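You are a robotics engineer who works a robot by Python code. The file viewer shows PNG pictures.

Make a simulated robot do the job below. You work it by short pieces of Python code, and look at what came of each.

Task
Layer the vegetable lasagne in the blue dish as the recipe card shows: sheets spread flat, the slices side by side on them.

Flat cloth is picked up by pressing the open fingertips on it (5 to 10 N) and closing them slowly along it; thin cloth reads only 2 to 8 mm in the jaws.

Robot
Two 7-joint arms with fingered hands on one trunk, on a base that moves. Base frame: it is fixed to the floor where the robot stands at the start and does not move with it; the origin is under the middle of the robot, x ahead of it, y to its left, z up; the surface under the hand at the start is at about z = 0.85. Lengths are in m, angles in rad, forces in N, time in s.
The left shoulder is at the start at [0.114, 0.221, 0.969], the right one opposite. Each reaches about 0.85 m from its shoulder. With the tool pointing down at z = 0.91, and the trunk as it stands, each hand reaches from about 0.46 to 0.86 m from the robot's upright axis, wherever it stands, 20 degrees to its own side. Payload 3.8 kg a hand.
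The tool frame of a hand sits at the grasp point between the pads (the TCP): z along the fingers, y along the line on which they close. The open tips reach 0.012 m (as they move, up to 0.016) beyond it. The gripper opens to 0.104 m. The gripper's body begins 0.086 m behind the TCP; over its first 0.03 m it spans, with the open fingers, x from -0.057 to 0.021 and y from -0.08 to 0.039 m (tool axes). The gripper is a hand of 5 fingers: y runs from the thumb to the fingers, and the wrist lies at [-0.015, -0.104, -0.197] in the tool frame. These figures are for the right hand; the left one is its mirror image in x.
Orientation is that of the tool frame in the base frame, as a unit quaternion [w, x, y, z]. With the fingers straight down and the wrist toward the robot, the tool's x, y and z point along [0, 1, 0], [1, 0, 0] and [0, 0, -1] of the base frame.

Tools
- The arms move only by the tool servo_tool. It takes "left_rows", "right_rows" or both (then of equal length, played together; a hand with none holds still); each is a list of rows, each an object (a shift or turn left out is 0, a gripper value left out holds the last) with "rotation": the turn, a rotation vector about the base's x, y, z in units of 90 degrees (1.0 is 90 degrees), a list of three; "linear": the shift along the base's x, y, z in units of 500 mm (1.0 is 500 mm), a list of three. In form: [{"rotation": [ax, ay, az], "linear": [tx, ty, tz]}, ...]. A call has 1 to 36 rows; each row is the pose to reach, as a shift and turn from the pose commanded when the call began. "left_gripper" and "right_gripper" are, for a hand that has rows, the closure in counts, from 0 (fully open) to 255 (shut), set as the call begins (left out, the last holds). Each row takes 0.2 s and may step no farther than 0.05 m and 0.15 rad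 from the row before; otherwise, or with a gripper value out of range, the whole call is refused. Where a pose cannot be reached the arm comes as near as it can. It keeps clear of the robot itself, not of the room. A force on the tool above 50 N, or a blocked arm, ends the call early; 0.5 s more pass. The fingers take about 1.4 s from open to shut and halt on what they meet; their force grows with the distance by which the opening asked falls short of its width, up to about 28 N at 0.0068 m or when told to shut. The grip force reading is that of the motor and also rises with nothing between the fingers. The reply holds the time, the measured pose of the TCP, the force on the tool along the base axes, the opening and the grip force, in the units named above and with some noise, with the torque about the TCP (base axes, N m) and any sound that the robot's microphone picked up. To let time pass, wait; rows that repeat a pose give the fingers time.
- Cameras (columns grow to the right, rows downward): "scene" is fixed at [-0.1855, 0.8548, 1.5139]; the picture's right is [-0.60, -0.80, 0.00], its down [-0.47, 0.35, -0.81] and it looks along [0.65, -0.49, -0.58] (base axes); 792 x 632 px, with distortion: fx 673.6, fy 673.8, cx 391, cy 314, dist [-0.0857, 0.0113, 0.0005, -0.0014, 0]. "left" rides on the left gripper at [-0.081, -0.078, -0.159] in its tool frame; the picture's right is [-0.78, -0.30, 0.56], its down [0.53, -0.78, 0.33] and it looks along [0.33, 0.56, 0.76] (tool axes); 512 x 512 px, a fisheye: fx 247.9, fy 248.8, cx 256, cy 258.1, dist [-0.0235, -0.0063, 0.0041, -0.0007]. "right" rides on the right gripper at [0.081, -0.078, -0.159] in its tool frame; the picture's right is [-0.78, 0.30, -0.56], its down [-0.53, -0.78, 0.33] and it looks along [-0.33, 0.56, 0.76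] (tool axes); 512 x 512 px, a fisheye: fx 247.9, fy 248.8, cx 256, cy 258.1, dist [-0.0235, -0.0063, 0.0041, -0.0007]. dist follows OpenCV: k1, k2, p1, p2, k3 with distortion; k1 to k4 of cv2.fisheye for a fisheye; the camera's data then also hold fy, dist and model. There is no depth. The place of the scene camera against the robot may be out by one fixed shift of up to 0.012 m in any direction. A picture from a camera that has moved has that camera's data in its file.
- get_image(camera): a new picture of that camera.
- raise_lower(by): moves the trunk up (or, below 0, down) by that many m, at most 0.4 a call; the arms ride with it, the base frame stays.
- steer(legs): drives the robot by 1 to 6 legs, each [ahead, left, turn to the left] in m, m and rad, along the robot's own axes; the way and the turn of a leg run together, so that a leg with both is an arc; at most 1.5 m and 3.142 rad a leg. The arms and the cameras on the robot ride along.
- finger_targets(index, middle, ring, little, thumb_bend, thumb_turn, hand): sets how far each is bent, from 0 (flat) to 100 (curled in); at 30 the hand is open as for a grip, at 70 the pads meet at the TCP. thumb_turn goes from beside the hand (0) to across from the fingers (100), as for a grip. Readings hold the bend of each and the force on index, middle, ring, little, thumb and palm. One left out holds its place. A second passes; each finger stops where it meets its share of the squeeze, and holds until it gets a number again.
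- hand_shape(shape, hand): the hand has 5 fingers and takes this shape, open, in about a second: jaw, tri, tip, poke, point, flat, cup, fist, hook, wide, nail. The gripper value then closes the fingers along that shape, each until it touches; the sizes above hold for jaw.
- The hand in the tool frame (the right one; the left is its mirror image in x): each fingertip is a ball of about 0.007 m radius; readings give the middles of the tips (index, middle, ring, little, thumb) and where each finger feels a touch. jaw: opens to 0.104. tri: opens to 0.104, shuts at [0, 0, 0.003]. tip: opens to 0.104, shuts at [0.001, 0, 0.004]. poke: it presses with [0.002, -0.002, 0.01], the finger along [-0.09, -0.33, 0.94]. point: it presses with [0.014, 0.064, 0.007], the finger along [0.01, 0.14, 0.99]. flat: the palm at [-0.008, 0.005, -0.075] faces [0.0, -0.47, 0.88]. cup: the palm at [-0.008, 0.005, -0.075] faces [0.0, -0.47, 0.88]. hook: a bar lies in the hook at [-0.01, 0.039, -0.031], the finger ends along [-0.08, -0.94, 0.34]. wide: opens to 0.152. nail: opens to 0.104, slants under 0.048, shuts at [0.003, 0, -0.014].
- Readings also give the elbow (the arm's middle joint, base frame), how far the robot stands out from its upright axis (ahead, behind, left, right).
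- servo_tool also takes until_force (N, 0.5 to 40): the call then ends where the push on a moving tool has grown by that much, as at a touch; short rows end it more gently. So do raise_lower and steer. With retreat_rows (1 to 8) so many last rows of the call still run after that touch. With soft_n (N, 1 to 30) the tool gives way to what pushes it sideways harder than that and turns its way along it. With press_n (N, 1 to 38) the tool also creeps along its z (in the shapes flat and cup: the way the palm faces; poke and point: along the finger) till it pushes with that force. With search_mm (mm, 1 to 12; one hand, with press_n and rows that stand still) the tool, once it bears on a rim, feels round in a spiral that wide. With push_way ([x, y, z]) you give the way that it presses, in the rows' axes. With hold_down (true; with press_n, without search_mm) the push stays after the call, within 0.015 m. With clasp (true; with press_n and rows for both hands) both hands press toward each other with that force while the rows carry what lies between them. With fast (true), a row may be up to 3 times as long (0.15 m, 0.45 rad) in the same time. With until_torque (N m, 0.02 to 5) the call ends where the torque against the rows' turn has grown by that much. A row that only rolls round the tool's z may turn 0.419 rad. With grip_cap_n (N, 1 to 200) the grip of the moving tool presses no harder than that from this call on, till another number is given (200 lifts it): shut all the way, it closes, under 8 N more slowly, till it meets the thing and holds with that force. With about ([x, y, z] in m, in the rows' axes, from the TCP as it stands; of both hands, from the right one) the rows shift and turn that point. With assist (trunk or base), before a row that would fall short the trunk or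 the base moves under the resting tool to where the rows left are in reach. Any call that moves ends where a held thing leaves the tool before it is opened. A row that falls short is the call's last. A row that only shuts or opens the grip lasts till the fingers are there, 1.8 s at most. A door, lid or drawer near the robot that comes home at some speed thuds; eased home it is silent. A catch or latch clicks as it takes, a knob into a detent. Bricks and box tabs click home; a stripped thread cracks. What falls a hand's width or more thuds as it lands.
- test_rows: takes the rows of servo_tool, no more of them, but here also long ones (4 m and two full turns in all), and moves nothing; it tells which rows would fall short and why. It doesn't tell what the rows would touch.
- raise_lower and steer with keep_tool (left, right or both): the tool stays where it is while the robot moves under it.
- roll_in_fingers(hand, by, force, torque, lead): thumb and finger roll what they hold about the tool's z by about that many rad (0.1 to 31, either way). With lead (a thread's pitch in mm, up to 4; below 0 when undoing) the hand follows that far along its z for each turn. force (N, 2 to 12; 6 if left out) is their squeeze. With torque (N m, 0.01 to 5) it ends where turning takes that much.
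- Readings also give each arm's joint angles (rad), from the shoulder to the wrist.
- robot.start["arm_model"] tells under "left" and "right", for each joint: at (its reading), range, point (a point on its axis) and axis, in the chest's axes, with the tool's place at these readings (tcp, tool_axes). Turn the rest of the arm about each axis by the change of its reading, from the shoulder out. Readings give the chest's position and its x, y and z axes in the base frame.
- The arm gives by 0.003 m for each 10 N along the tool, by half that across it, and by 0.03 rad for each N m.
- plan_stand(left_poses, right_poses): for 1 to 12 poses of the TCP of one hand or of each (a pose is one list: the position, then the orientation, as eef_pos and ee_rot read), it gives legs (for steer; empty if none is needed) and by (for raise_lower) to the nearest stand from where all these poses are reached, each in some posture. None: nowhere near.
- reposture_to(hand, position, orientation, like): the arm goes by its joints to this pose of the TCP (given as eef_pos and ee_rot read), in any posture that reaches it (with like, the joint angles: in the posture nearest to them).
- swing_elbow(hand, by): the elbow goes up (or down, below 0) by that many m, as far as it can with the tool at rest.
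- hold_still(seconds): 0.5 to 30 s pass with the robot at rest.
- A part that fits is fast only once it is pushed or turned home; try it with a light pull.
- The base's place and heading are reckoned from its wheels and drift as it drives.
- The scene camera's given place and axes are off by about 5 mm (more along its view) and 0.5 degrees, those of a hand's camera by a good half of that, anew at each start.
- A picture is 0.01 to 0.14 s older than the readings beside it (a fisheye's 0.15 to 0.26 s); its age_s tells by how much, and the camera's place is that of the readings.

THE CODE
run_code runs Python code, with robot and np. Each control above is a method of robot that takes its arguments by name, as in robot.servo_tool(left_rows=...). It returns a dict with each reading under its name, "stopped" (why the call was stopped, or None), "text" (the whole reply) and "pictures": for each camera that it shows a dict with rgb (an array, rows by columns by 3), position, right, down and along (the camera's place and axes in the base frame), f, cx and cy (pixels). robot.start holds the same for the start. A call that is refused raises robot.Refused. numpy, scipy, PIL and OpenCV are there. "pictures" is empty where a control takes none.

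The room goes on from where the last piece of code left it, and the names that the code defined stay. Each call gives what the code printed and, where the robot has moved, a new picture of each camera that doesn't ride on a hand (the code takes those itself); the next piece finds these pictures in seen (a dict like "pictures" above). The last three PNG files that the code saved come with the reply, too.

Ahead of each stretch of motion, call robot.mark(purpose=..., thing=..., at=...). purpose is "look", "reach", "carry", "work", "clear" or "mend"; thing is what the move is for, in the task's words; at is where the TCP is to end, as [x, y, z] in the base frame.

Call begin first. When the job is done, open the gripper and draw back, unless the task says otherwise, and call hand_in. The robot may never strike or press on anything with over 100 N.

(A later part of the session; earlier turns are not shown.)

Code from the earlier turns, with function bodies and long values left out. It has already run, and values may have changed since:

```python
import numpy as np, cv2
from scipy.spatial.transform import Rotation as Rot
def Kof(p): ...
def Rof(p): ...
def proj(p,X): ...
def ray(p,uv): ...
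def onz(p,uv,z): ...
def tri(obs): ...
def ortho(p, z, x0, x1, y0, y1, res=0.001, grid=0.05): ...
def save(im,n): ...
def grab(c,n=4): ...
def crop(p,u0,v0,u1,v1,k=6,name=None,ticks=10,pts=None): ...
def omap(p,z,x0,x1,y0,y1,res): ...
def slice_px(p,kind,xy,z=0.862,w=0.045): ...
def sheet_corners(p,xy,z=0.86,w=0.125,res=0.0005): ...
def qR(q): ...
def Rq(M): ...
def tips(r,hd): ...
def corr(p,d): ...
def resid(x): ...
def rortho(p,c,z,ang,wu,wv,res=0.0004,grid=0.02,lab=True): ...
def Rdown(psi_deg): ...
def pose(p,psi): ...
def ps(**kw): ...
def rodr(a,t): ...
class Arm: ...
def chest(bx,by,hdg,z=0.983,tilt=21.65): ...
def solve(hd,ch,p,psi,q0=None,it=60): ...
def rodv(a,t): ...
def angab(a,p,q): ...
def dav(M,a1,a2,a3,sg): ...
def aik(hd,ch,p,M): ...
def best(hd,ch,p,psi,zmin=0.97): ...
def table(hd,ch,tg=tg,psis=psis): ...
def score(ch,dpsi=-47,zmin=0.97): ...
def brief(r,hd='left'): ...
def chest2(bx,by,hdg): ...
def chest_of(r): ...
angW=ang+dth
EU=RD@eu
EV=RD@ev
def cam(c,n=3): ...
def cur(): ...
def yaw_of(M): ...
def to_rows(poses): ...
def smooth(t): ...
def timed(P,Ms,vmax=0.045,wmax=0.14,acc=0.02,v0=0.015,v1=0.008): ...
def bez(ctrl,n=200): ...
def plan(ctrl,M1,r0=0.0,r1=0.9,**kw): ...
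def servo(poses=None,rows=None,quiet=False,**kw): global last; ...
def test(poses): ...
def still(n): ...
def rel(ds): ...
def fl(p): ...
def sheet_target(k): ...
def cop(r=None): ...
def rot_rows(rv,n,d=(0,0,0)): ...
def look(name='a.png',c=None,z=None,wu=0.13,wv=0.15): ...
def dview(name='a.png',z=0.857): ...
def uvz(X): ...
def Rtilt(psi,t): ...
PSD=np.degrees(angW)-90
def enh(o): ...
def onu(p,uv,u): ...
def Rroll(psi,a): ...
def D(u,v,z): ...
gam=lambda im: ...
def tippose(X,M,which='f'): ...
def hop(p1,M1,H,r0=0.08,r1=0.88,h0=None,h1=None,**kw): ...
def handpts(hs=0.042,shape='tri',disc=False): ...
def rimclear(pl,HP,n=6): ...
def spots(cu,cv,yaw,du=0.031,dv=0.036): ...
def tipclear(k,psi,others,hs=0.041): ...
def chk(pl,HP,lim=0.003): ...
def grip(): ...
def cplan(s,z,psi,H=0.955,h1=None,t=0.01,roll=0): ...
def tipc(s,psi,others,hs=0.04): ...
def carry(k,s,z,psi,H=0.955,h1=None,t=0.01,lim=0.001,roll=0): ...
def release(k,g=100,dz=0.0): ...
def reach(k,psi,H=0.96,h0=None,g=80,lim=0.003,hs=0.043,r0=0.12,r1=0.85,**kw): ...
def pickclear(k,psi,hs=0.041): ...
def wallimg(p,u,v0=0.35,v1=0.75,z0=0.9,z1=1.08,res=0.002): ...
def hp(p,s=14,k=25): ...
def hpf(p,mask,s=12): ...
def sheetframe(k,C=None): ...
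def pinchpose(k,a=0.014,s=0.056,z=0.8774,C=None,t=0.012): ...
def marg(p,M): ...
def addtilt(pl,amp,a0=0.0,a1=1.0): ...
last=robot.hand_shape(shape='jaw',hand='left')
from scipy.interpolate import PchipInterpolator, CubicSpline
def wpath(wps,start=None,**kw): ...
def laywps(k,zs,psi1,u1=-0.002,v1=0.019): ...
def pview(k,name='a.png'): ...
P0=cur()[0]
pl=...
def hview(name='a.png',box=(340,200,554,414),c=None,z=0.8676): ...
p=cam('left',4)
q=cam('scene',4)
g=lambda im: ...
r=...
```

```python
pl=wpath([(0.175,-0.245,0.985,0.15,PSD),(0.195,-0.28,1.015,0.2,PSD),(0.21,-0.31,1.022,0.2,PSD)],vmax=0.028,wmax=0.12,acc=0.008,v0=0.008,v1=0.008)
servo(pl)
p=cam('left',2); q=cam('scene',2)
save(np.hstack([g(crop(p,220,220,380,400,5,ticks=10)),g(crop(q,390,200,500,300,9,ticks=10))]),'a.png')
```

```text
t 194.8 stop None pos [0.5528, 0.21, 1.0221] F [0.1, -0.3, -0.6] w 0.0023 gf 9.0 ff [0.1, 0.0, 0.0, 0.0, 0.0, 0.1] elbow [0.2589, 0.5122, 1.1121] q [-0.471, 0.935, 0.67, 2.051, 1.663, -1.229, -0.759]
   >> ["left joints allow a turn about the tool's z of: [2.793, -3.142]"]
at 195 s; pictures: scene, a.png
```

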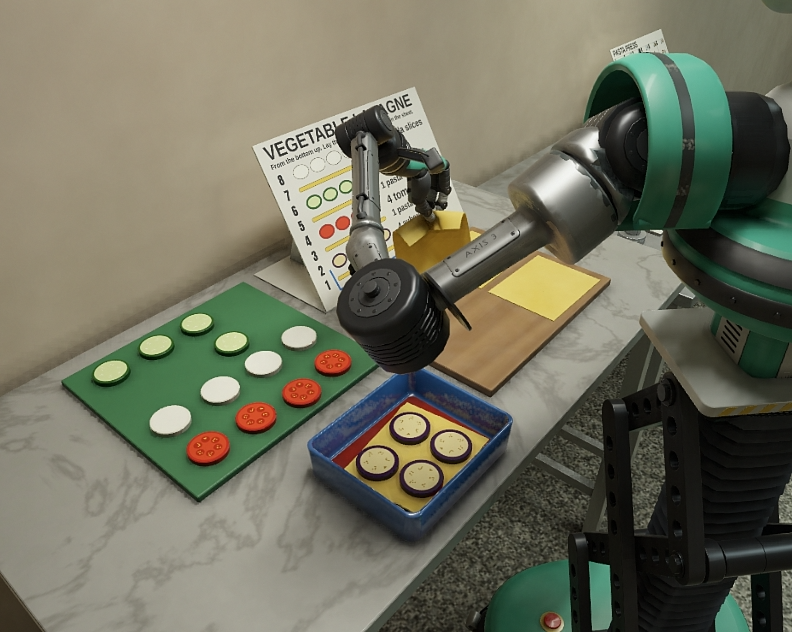

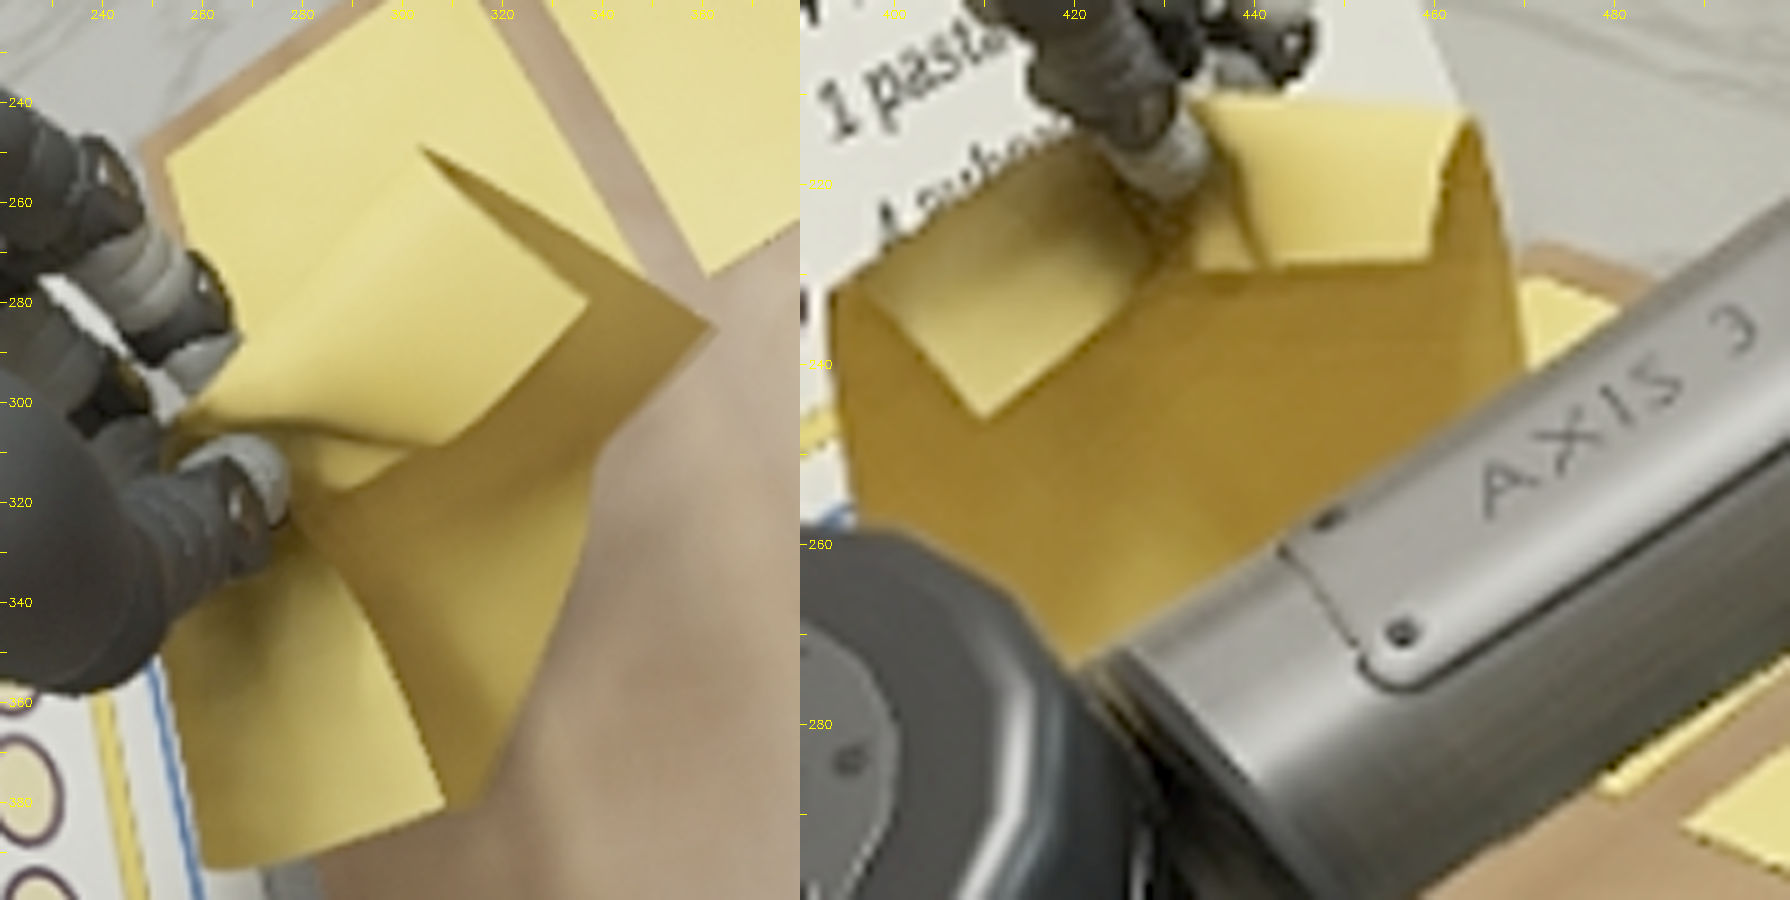

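```python
P0=cur()[0]; print(uvz(P0))
for n,h,s in [('near corner',(337,280),(459.5,228)),('cone top',(304,249),(463.5,212)),('far corner',(308.5,380.5),(410,246)),('far fold',(260,393),(393,232)),('mid edge',(287,318),(434,229.5))]:
    X,r=tri([(q,s),(p,h)]); print(n,uvz(X),r,round(np.linalg.norm(X-P0),3))
def along(p,uv,P0,L):
    r=ray(p,uv)[0]; d=p['position']-P0; b=d@r; disc=b*b-(d@d-L*L)
    return uvz(p['position']+(-b+np.sqrt(max(disc,0)))*r)[0]
for n,uv,L in [('tail near',(363,285),0.135),('tail mid',(338,312),0.118),('tail far',(315,382),0.135),('tail far',(315,382),0.125)]: print(n,along(p,uv,P0,L))
```

```text
[[ 0.2116 -0.3115  1.0221]]
near corner [[ 0.1486 -0.2992  1.0195]] [0.0022 0.0022] 0.064
cone top [[ 0.1586 -0.3253  1.0344]] [0.0006 0.0006] 0.056
far corner [[ 0.2053 -0.2506  0.9883]] [0.0001 0.0001] 0.07
far fold [[ 0.2425 -0.2525  0.9997]] [0.0002 0.0002] 0.07
mid edge [[ 0.2027 -0.3067  0.9957]] [0.0016 0.0016] 0.028
tail near [ 0.1387 -0.3414  0.9125]
tail mid [ 0.1783 -0.3296  0.9104]
tail far [ 0.2363 -0.2697  0.8961]
tail far [ 0.2321 -0.2671  0.9071]
at 195 s; pictures: none, as the robot has not moved
```

```python
pl=wpath([(0.205,-0.305,0.996,0.2,PSD),(0.175,-0.27,0.976,0.2,PSD),(0.135,-0.225,0.956,0.18,PSD),(0.11,-0.2,0.932,0.12,PSD)],vmax=0.022,wmax=0.12,acc=0.008,v0=0.008,v1=0.008)
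test(pl); servo(pl)
p,q=hview(c=D(0.13,-0.26,0),box=(340,220,554,434))
```

```text
11 every row is in reach
left fingertips at the last pose, as now bent (base frame): [[0.423, 0.287, 0.931], [0.439, 0.299, 0.929], [0.454, 0.302, 0.933], [0.469, 0.305, 0.945], [0.424, 0.303, 0.93]]
t 201.4 stop None pos [0.4267, 0.2959, 0.932] F [0.8, 0.0, -0.1] w 0.0023 gf 9.0 ff [0.2, 0.0, 0.0, 0.0, 0.1, 0.0] elbow [0.0905, 0.4958, 1.0938] q [-0.876, 0.438, 0.888, 2.271, 1.574, -1.316, -1.096]
   >> ["left joints allow a turn about the tool's z of: [2.967, -0.698]"]
at 201 s; pictures: scene, a.png
```

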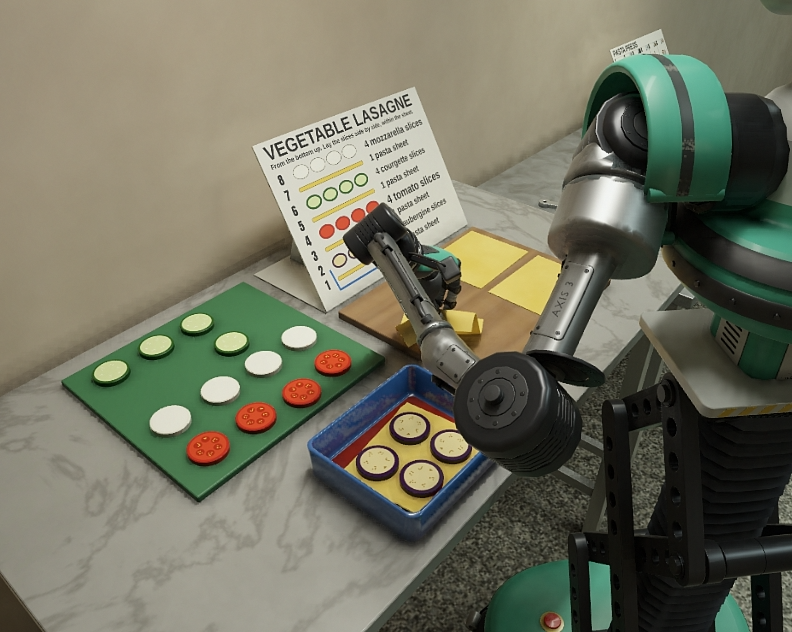

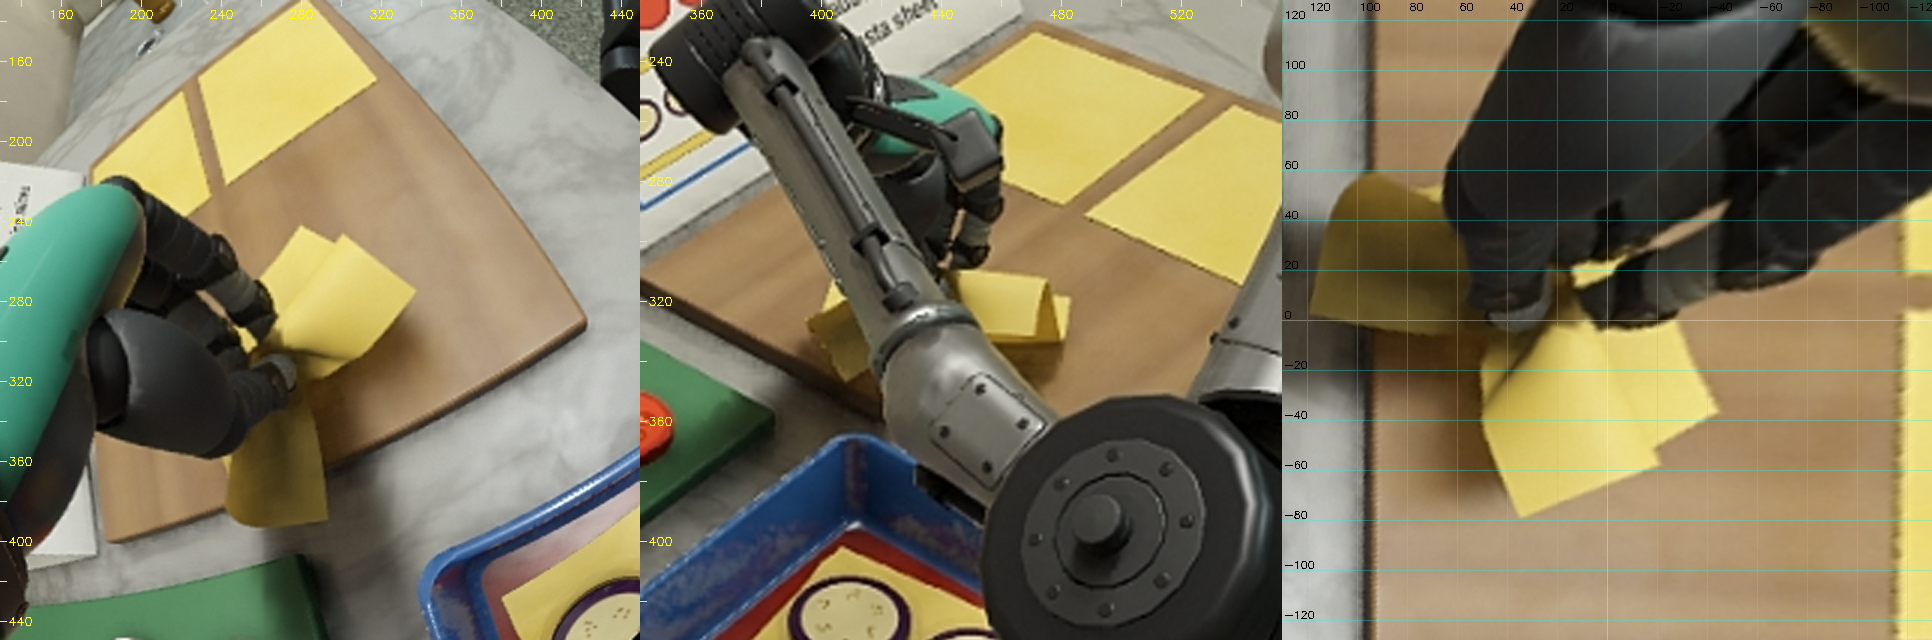

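```python
pl=wpath([(0.102,-0.218,0.916,0.02,PSD+3),(0.088,-0.232,0.9,-0.08,PSD+8)],vmax=0.015,wmax=0.1,acc=0.008,v0=0.006,v1=0.006)
test(pl); servo(pl)
p,q=hview(c=D(0.11,-0.26,0),box=(340,220,554,434))
```

```text
5 every row is in reach
left fingertips at the last pose, as now bent (base frame): [[0.412, 0.251, 0.897], [0.426, 0.265, 0.897], [0.441, 0.27, 0.901], [0.457, 0.273, 0.913], [0.411, 0.268, 0.899]]
t 202.9 stop None pos [0.417, 0.2591, 0.899] F [0.2, 0.5, 0.1] w 0.0023 gf 8.6 ff [0.0, 0.0, 0.0, 0.0, 0.1, 0.1] elbow [0.1062, 0.5035, 1.0941] q [-0.878, 0.503, 0.67, 2.4, 1.173, -1.218, -0.712]
   >> ["left joints allow a turn about the tool's z of: [3.316, -0.349]"]
at 203 s; pictures: scene, a.png
```

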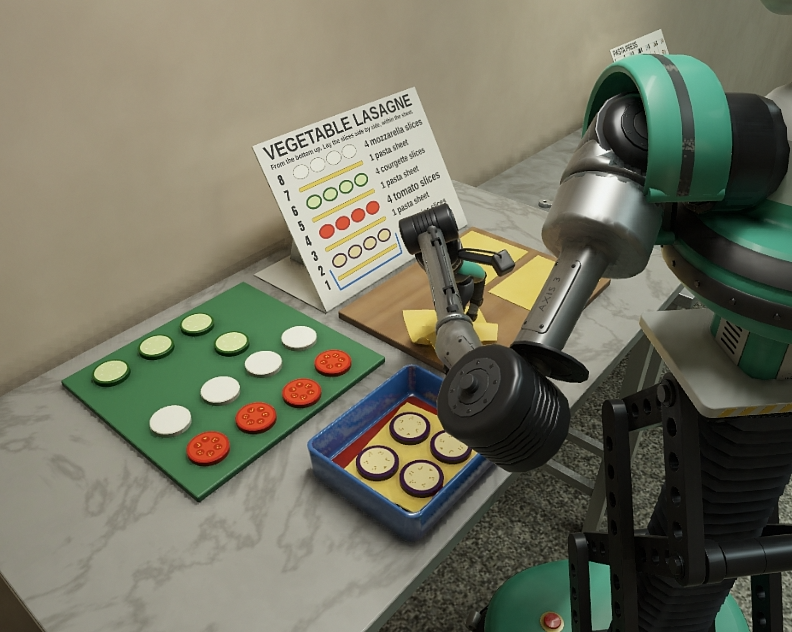

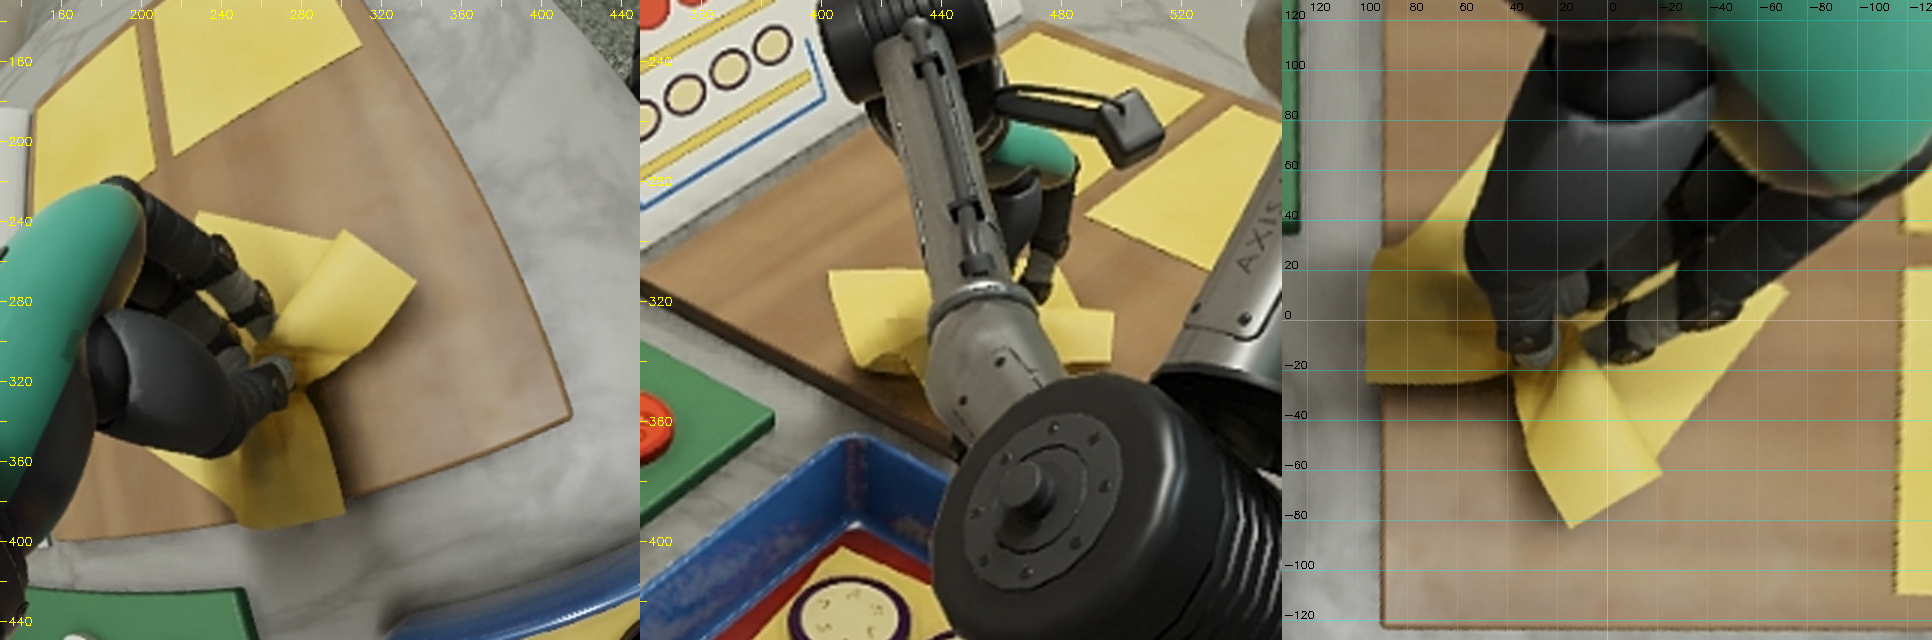

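```python
ps=PSD-38
wp=[(0.072,-0.218,0.93,0.06,PSD-3),(0.045,-0.195,0.974,0.25,PSD-22),(0.016,-0.155,0.995,0.32,ps),(0.008,-0.10,0.991,0.28,ps),(0.004,-0.055,0.969,0.22,ps),(0.0,-0.016,0.939,0.13,ps),(-0.002,0.014,0.914,0.05,ps)]
pl=wpath(wp,vmax=0.026,wmax=0.12,acc=0.008,v0=0.008,v1=0.008)
t=robot.test_rows(left_rows=to_rows(pl))['text']; print(len(pl),t)
if 'every row is in reach' in t:
    robot.mark(purpose='carry',thing='pasta sheet',at=fl(D(-0.002,0.02,0.878)))
    servo(pl)
    p,q,im=dview('a.png',0.867)
```

```text
18 every row is in reach
left fingertips at the last pose, as now bent (base frame): [[0.262, 0.477, 0.913], [0.281, 0.476, 0.912], [0.295, 0.47, 0.916], [0.309, 0.462, 0.928], [0.272, 0.49, 0.913]]
t 207.6 stop None pos [0.271, 0.483, 0.9147] F [-0.3, 0.8, -0.2] w 0.0017 gf 8.8 ff [0.0, 0.0, 0.0, 0.0, 0.0, 0.0] elbow [0.0216, 0.4838, 1.1325] q [-1.091, 0.234, 1.185, 2.035, 1.642, -1.941, -2.126]
   >> ["left joints allow a turn about the tool's z of: [0.524, -1.396]"]
at 208 s; pictures: scene, a.png
```

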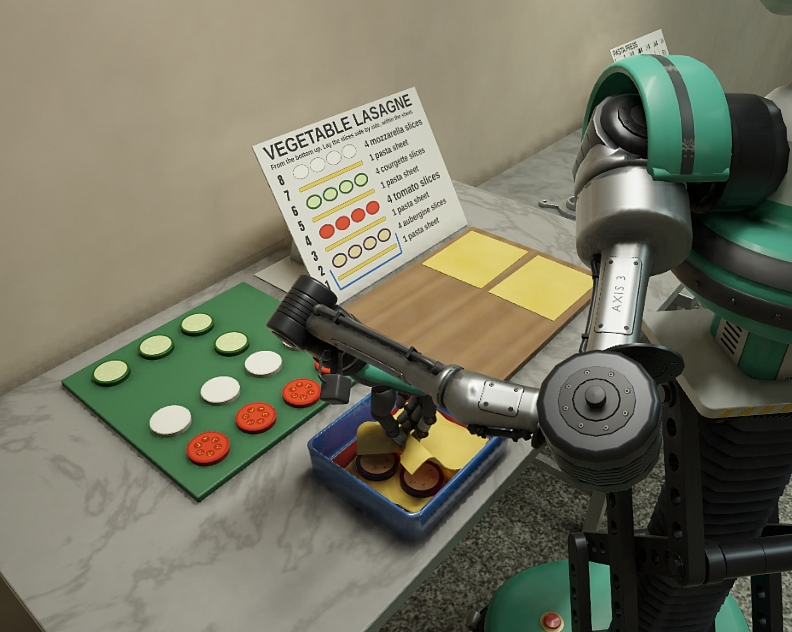

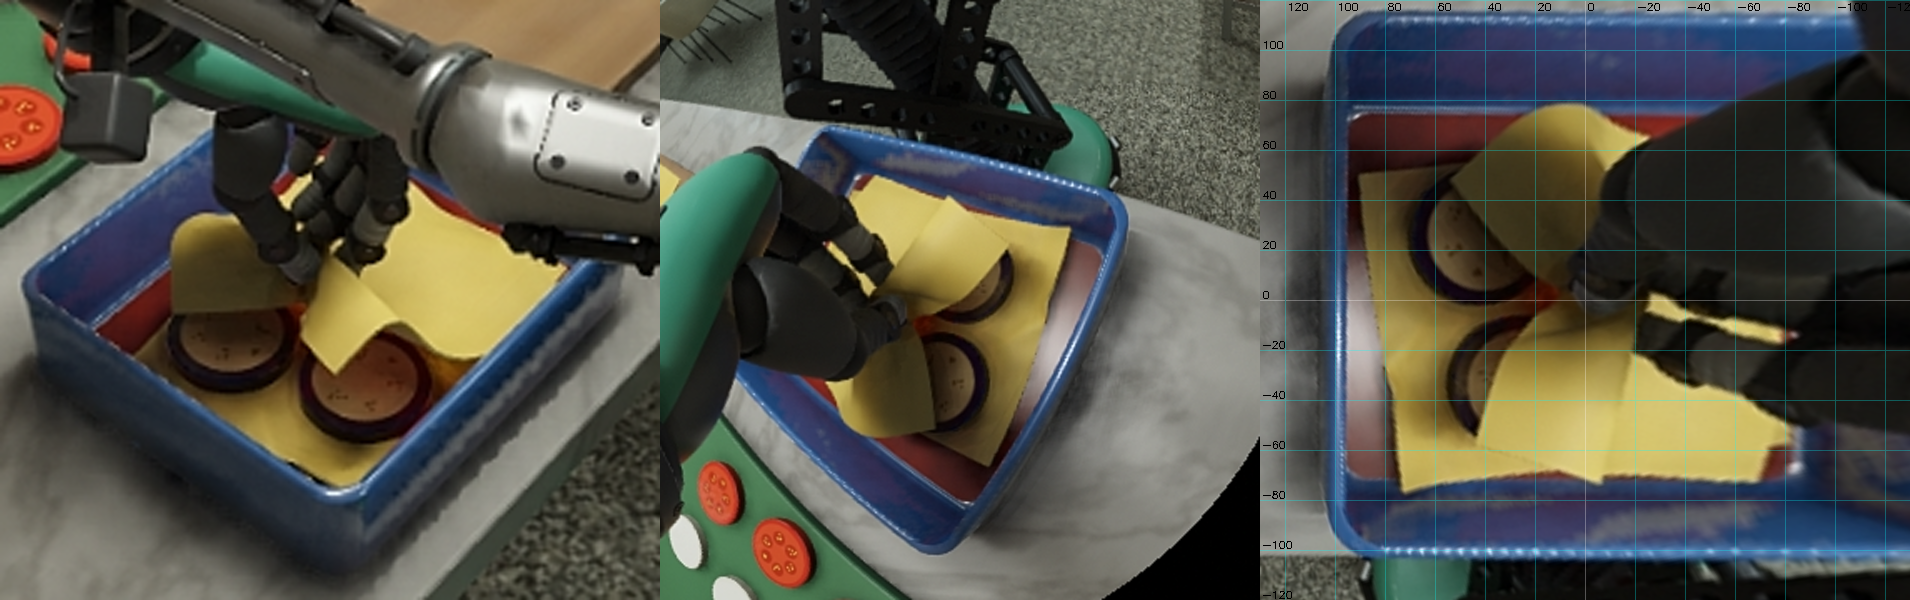

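```python
print(uvz(cur()[0]))
for n,h,s in [('near corner',(338.8,274),(411.7,474.7)),('cone top',(302.5,248),(430,457.5)),('far corner',(295,387.4),(357.3,454.3)),('mid edge',(287,318),(401,455))]:
    X,r=tri([(q,s),(p,h)]); print(n,uvz(X),r)
save(np.hstack([g(crop(p,220,220,380,400,5,ticks=10)),g(crop(q,340,385,505,535,6,ticks=10))]),'b.png')
```

```text
[[-0.0028  0.0171  0.9147]]
near corner [[-0.0497  0.0618  0.9131]] [0.0007 0.0007]
cone top [[-0.0559  0.034   0.925 ]] [0.0007 0.0007]
far corner [[0.0434 0.0577 0.8795]] [0.002 0.002]
mid edge [[-0.0042  0.0245  0.8849]] [0.0005 0.0005]
at 208 s; pictures: b.png
```

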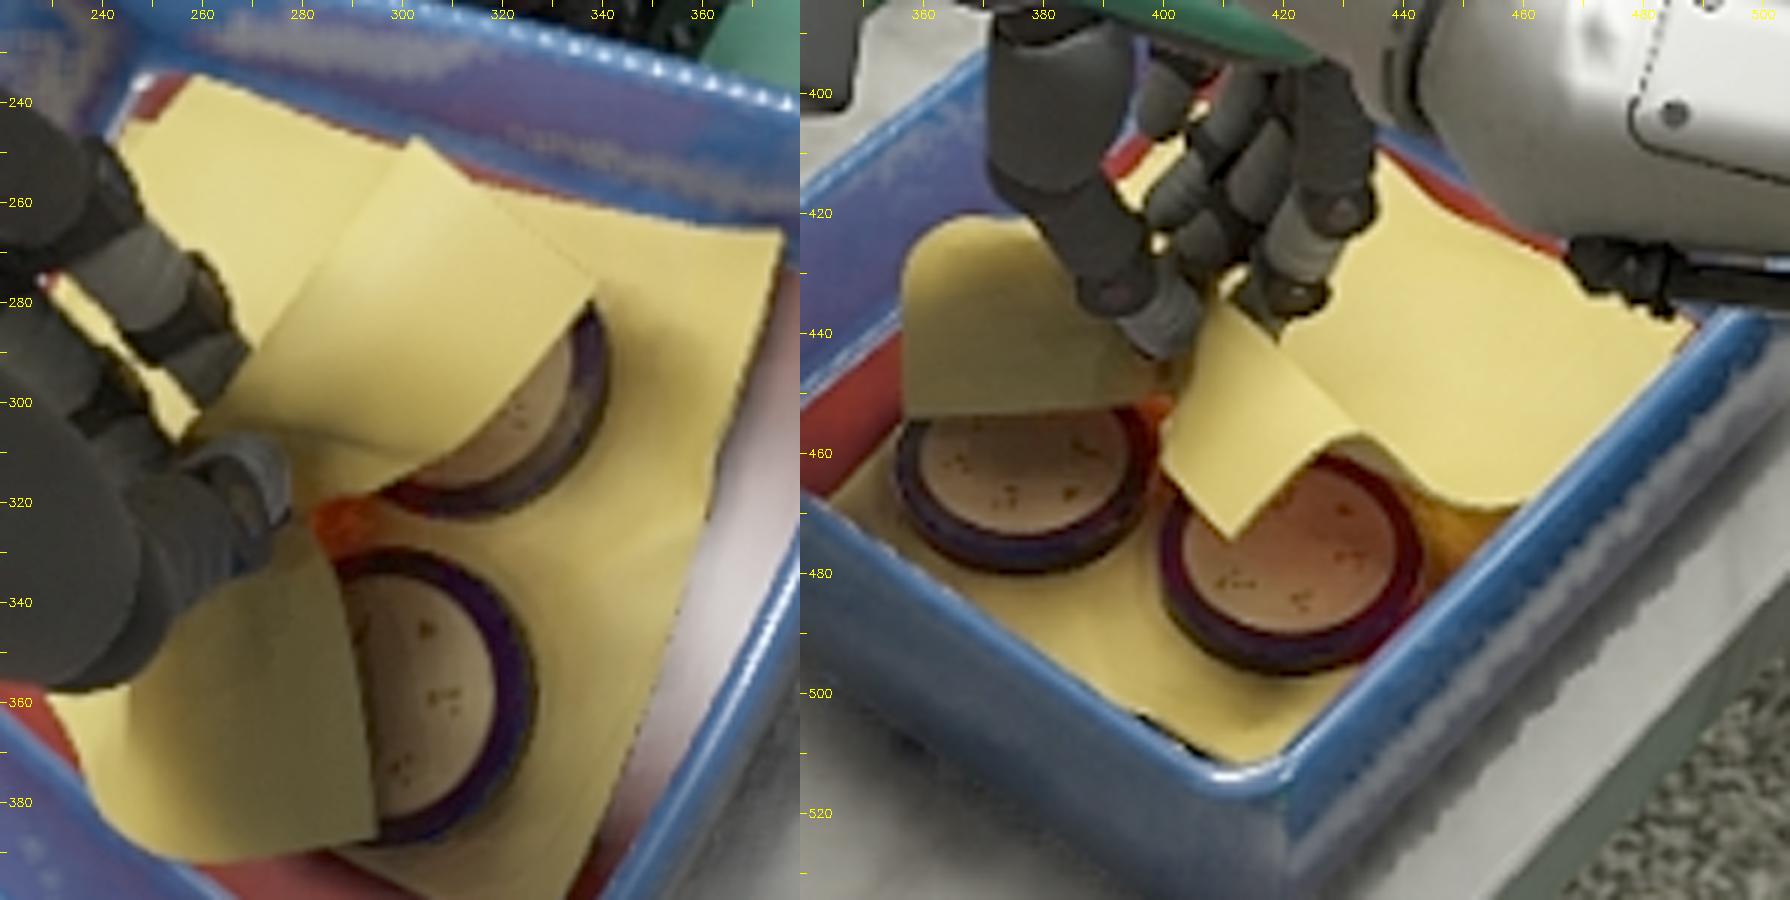

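```python
def ppath(wps,**kw):
    """wps: list of (p,M), smooth interpolation from the present pose"""
    p0,M0=cur(); P=np.array([p0]+[w[0] for w in wps]); Rv=np.array([np.zeros(3)]+[Rot.from_matrix(w[1]@M0.T).as_rotvec() for w in wps])
    s=np.r_[0,np.cumsum(np.linalg.norm(np.diff(P,axis=0),axis=1)+0.03*np.linalg.norm(np.diff(Rv,axis=0),axis=1)+1e-4)]
    B=PchipInterpolator(s,np.c_[P,Rv])(np.linspace(0,s[-1],200))
    return timed(B[:,:3],[Rot.from_rotvec(r).as_matrix()@M0 for r in B[:,3:]],**kw)
Mb=Rdown(ps); Ru=lambda a: rodr(EU,a)@Mb      # a>0: fingers point toward +v
print(Ru(0.3)[:,2]@EV)
pl=ppath([(D(-0.002,0.029,0.906),Ru(0.28)),(D(-0.003,0.027,0.896),Ru(0.36)),(D(-0.004,0.022,0.884),Ru(0.3))],vmax=0.012,wmax=0.12,acc=0.006,v0=0.005,v1=0.004)
t=robot.test_rows(left_rows=to_rows(pl))['text']; print(len(pl),t)
if 'every row is in reach' in t:
    servo(pl); cop()
    p,q,im=dview('a.png',0.867)
```

```text
0.29552020666133955
6 every row is in reach
left fingertips at the last pose, as now bent (base frame): [[0.259, 0.482, 0.881], [0.279, 0.484, 0.879], [0.293, 0.475, 0.88], [0.307, 0.464, 0.888], [0.269, 0.495, 0.886]]
t 209.7 stop None pos [0.2685, 0.4869, 0.8858] F [0.2, 0.7, 0.9] w 0.0017 gf 9.1 ff [0.1, 0.0, 0.1, 0.0, 0.1, 0.0] elbow [0.0132, 0.4805, 1.1374] q [-1.105, 0.222, 1.042, 2.196, 1.283, -1.824, -1.957]
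   >> ["left joints allow a turn about the tool's z of: [0.698, -1.047]"]
   F tool [-0.3 -0.9 -0.7] T tool [ 0.02  0.01 -0.02]  tilt [-0.179 -0.237] tips [[-0.0067, 0.0077, 0.0032], [0.0126, -0.0005, 0.0038], [0.0273, 0.0002, 0.0004], [0.0431, 0.0023, -0.0118], [-0.0035, -0.0073, 0.0014]] tipz [0.8751 0.873  0.8735 0.8818 0.8798]
at 210 s; pictures: scene, a.png
```

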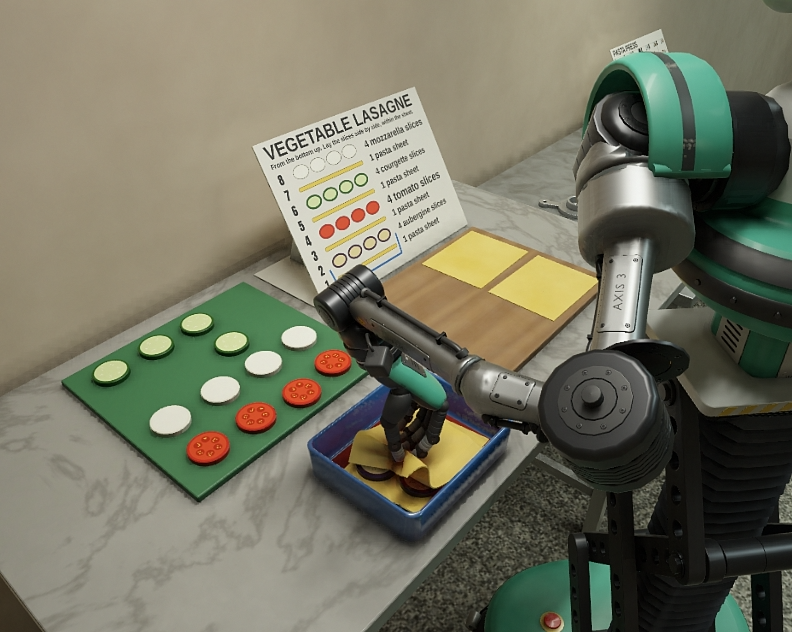

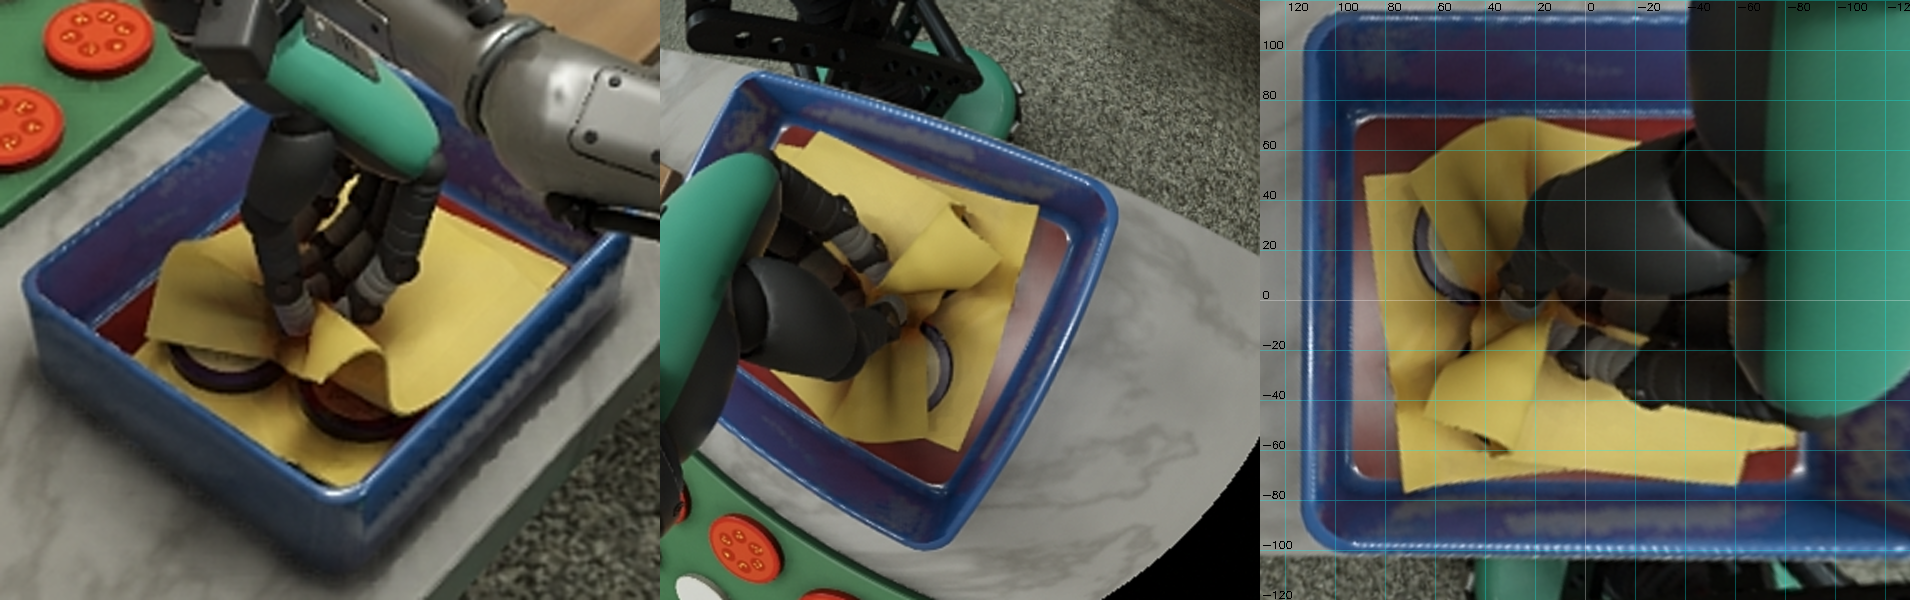

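```python
pl=ppath([(D(-0.002,0.012,0.883),Ru(0.24)),(D(-0.001,0.005,0.882),Ru(0.15))],vmax=0.008,wmax=0.1,acc=0.006,v0=0.004,v1=0.004)
servo(pl); cop()
p,q,im=dview('b.png',0.867)
robot.mark(purpose='work',thing='pasta sheet',at=fl(D(0,0.012,0.884)))
pl=ppath([(D(-0.001,0.007,0.883),Ru(0.12)),(D(0,0.012,0.885),Rtilt(PSD-22,0.0))],vmax=0.008,wmax=0.1,acc=0.006,v0=0.002,v1=0.004)
servo(pl,left_gripper=185); cop()
p,q,im=dview('a.png',0.867)
```

```text
t 211.0 stop None pos [0.2765, 0.4721, 0.8811] F [-0.4, -0.1, 0.9] w 0.0017 gf 9.3 ff [0.0, 0.0, 0.1, 0.0, 0.0, 0.1] elbow [0.0176, 0.4773, 1.1274] q [-1.061, 0.216, 1.056, 2.129, 1.396, -1.84, -2.025]
   >> ["left joints allow a turn about the tool's z of: [1.047, -1.047]"]
   F tool [-0.4  0.2 -0.9] T tool [-0.02 -0.04 -0.01] cop y 0.021 x -0.043 tilt [-0.091 -0.115] tips [[-0.0067, 0.0077, 0.0032], [0.0126, -0.0005, 0.0038], [0.0273, 0.0002, 0.0004], [0.0431, 0.0023, -0.0118], [-0.0035, -0.0073, 0.0014]] tipz [0.8707 0.8693 0.8712 0.8816 0.8739]
t 212.3 stop None pos [0.2736, 0.479, 0.8842] F [0.2, 0.4, -0.7] w 0.0295 gf 0.1 ff [0.0, 0.0, 0.0, 0.1, 0.1, 0.0] elbow [0.0036, 0.4528, 1.1122] q [-1.018, 0.117, 1.166, 2.026, 1.55, -1.815, -1.99]
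   >> ["left joints allow a turn about the tool's z of: [1.222, -1.047]"]
   F tool [ 0.1 -0.4  0.7] T tool [-0.   -0.01  0.02]  tilt [-0.002  0.   ] tips [[-0.006, 0.0212, 0.0041], [0.0105, 0.0215, 0.004], [0.0277, 0.0216, 0.0005], [0.0411, 0.024, -0.0121], [0.0002, -0.0222, 0.0023]] tipz [0.8731 0.8732 0.8766 0.8892 0.8749]
at 212 s; pictures: scene, b.png, a.png
```

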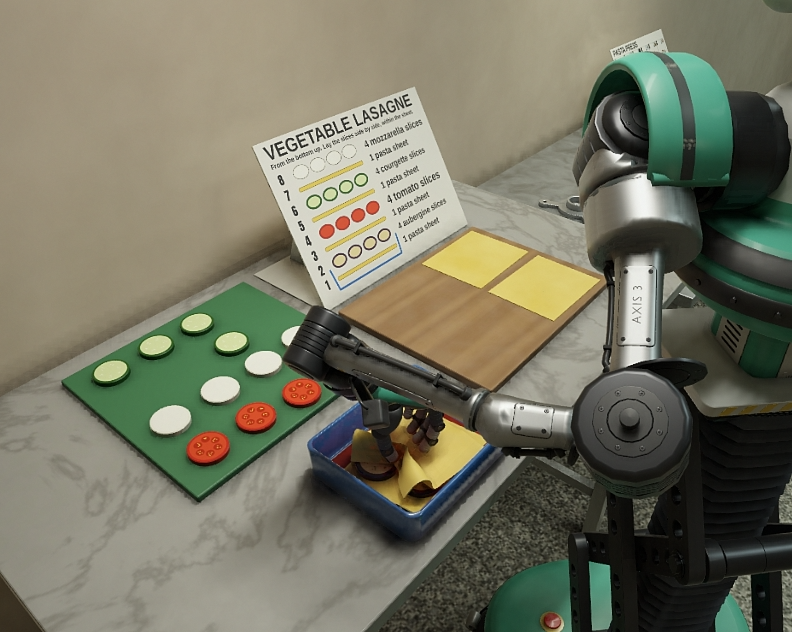

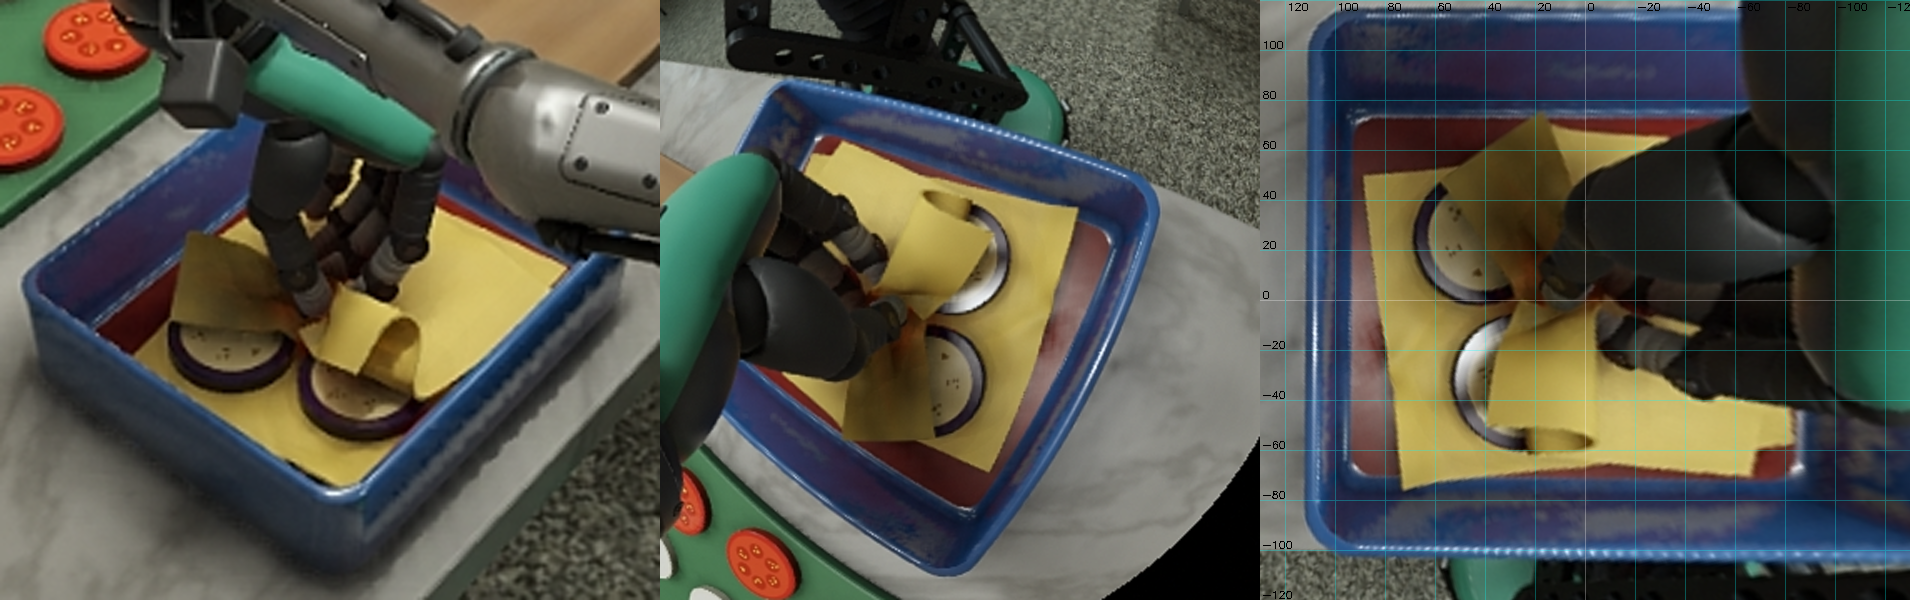

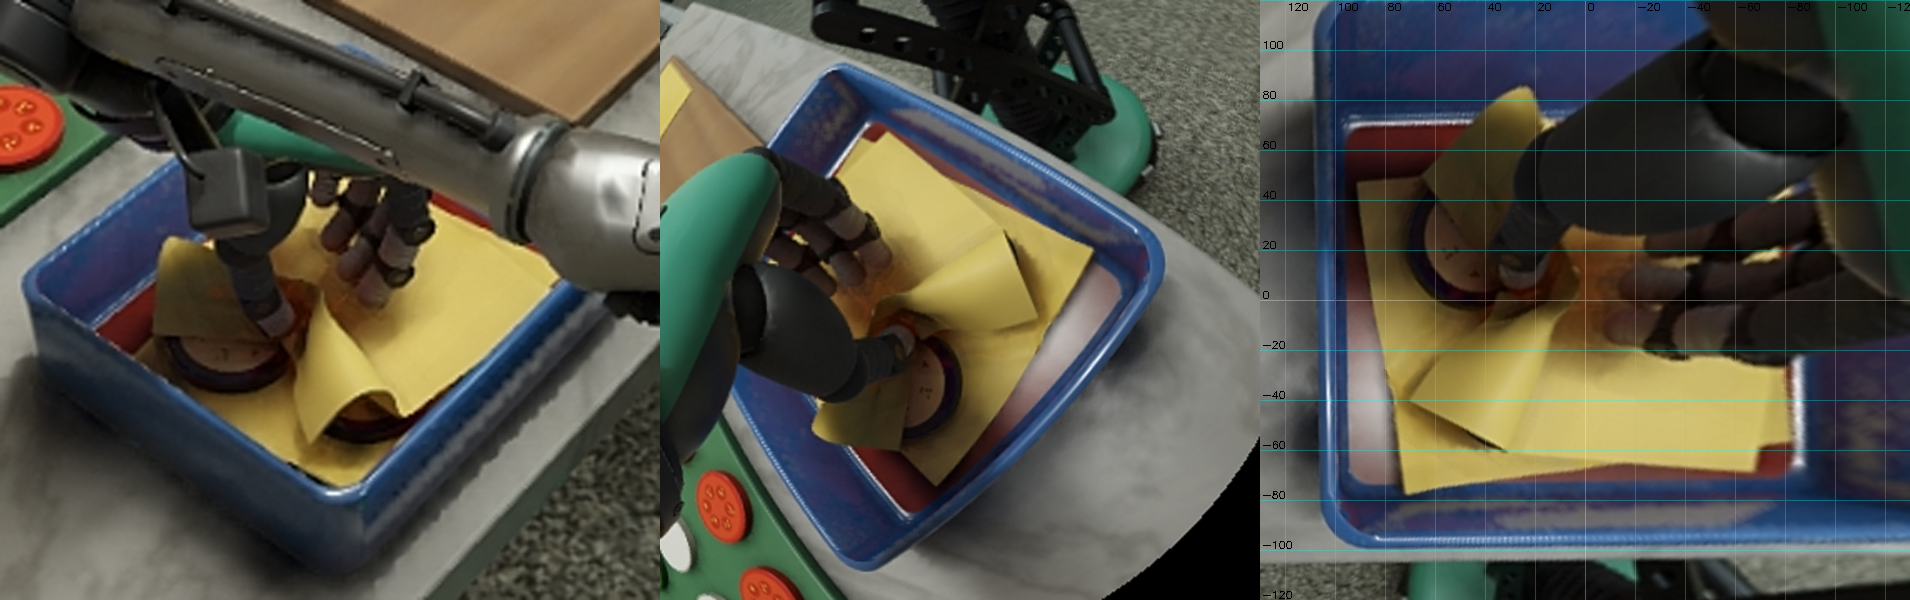

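```python
p=cam('left',4); q=cam('scene',4)
save(np.hstack([g(crop(p,215,240,375,420,5,ticks=10)),g(crop(q,345,410,455,510,9,ticks=10))]),'b.png')
print(uvz(tips(last,'left')))
```

```text
[[-1.470e-02 -4.800e-03  8.801e-01]
 [ 5.000e-04 -1.130e-02  8.802e-01]
 [ 1.640e-02 -1.790e-02  8.836e-01]
 [ 2.790e-02 -2.520e-02  8.962e-01]
 [ 7.400e-03  3.310e-02  8.819e-01]]
at 212 s; pictures: b.png
```

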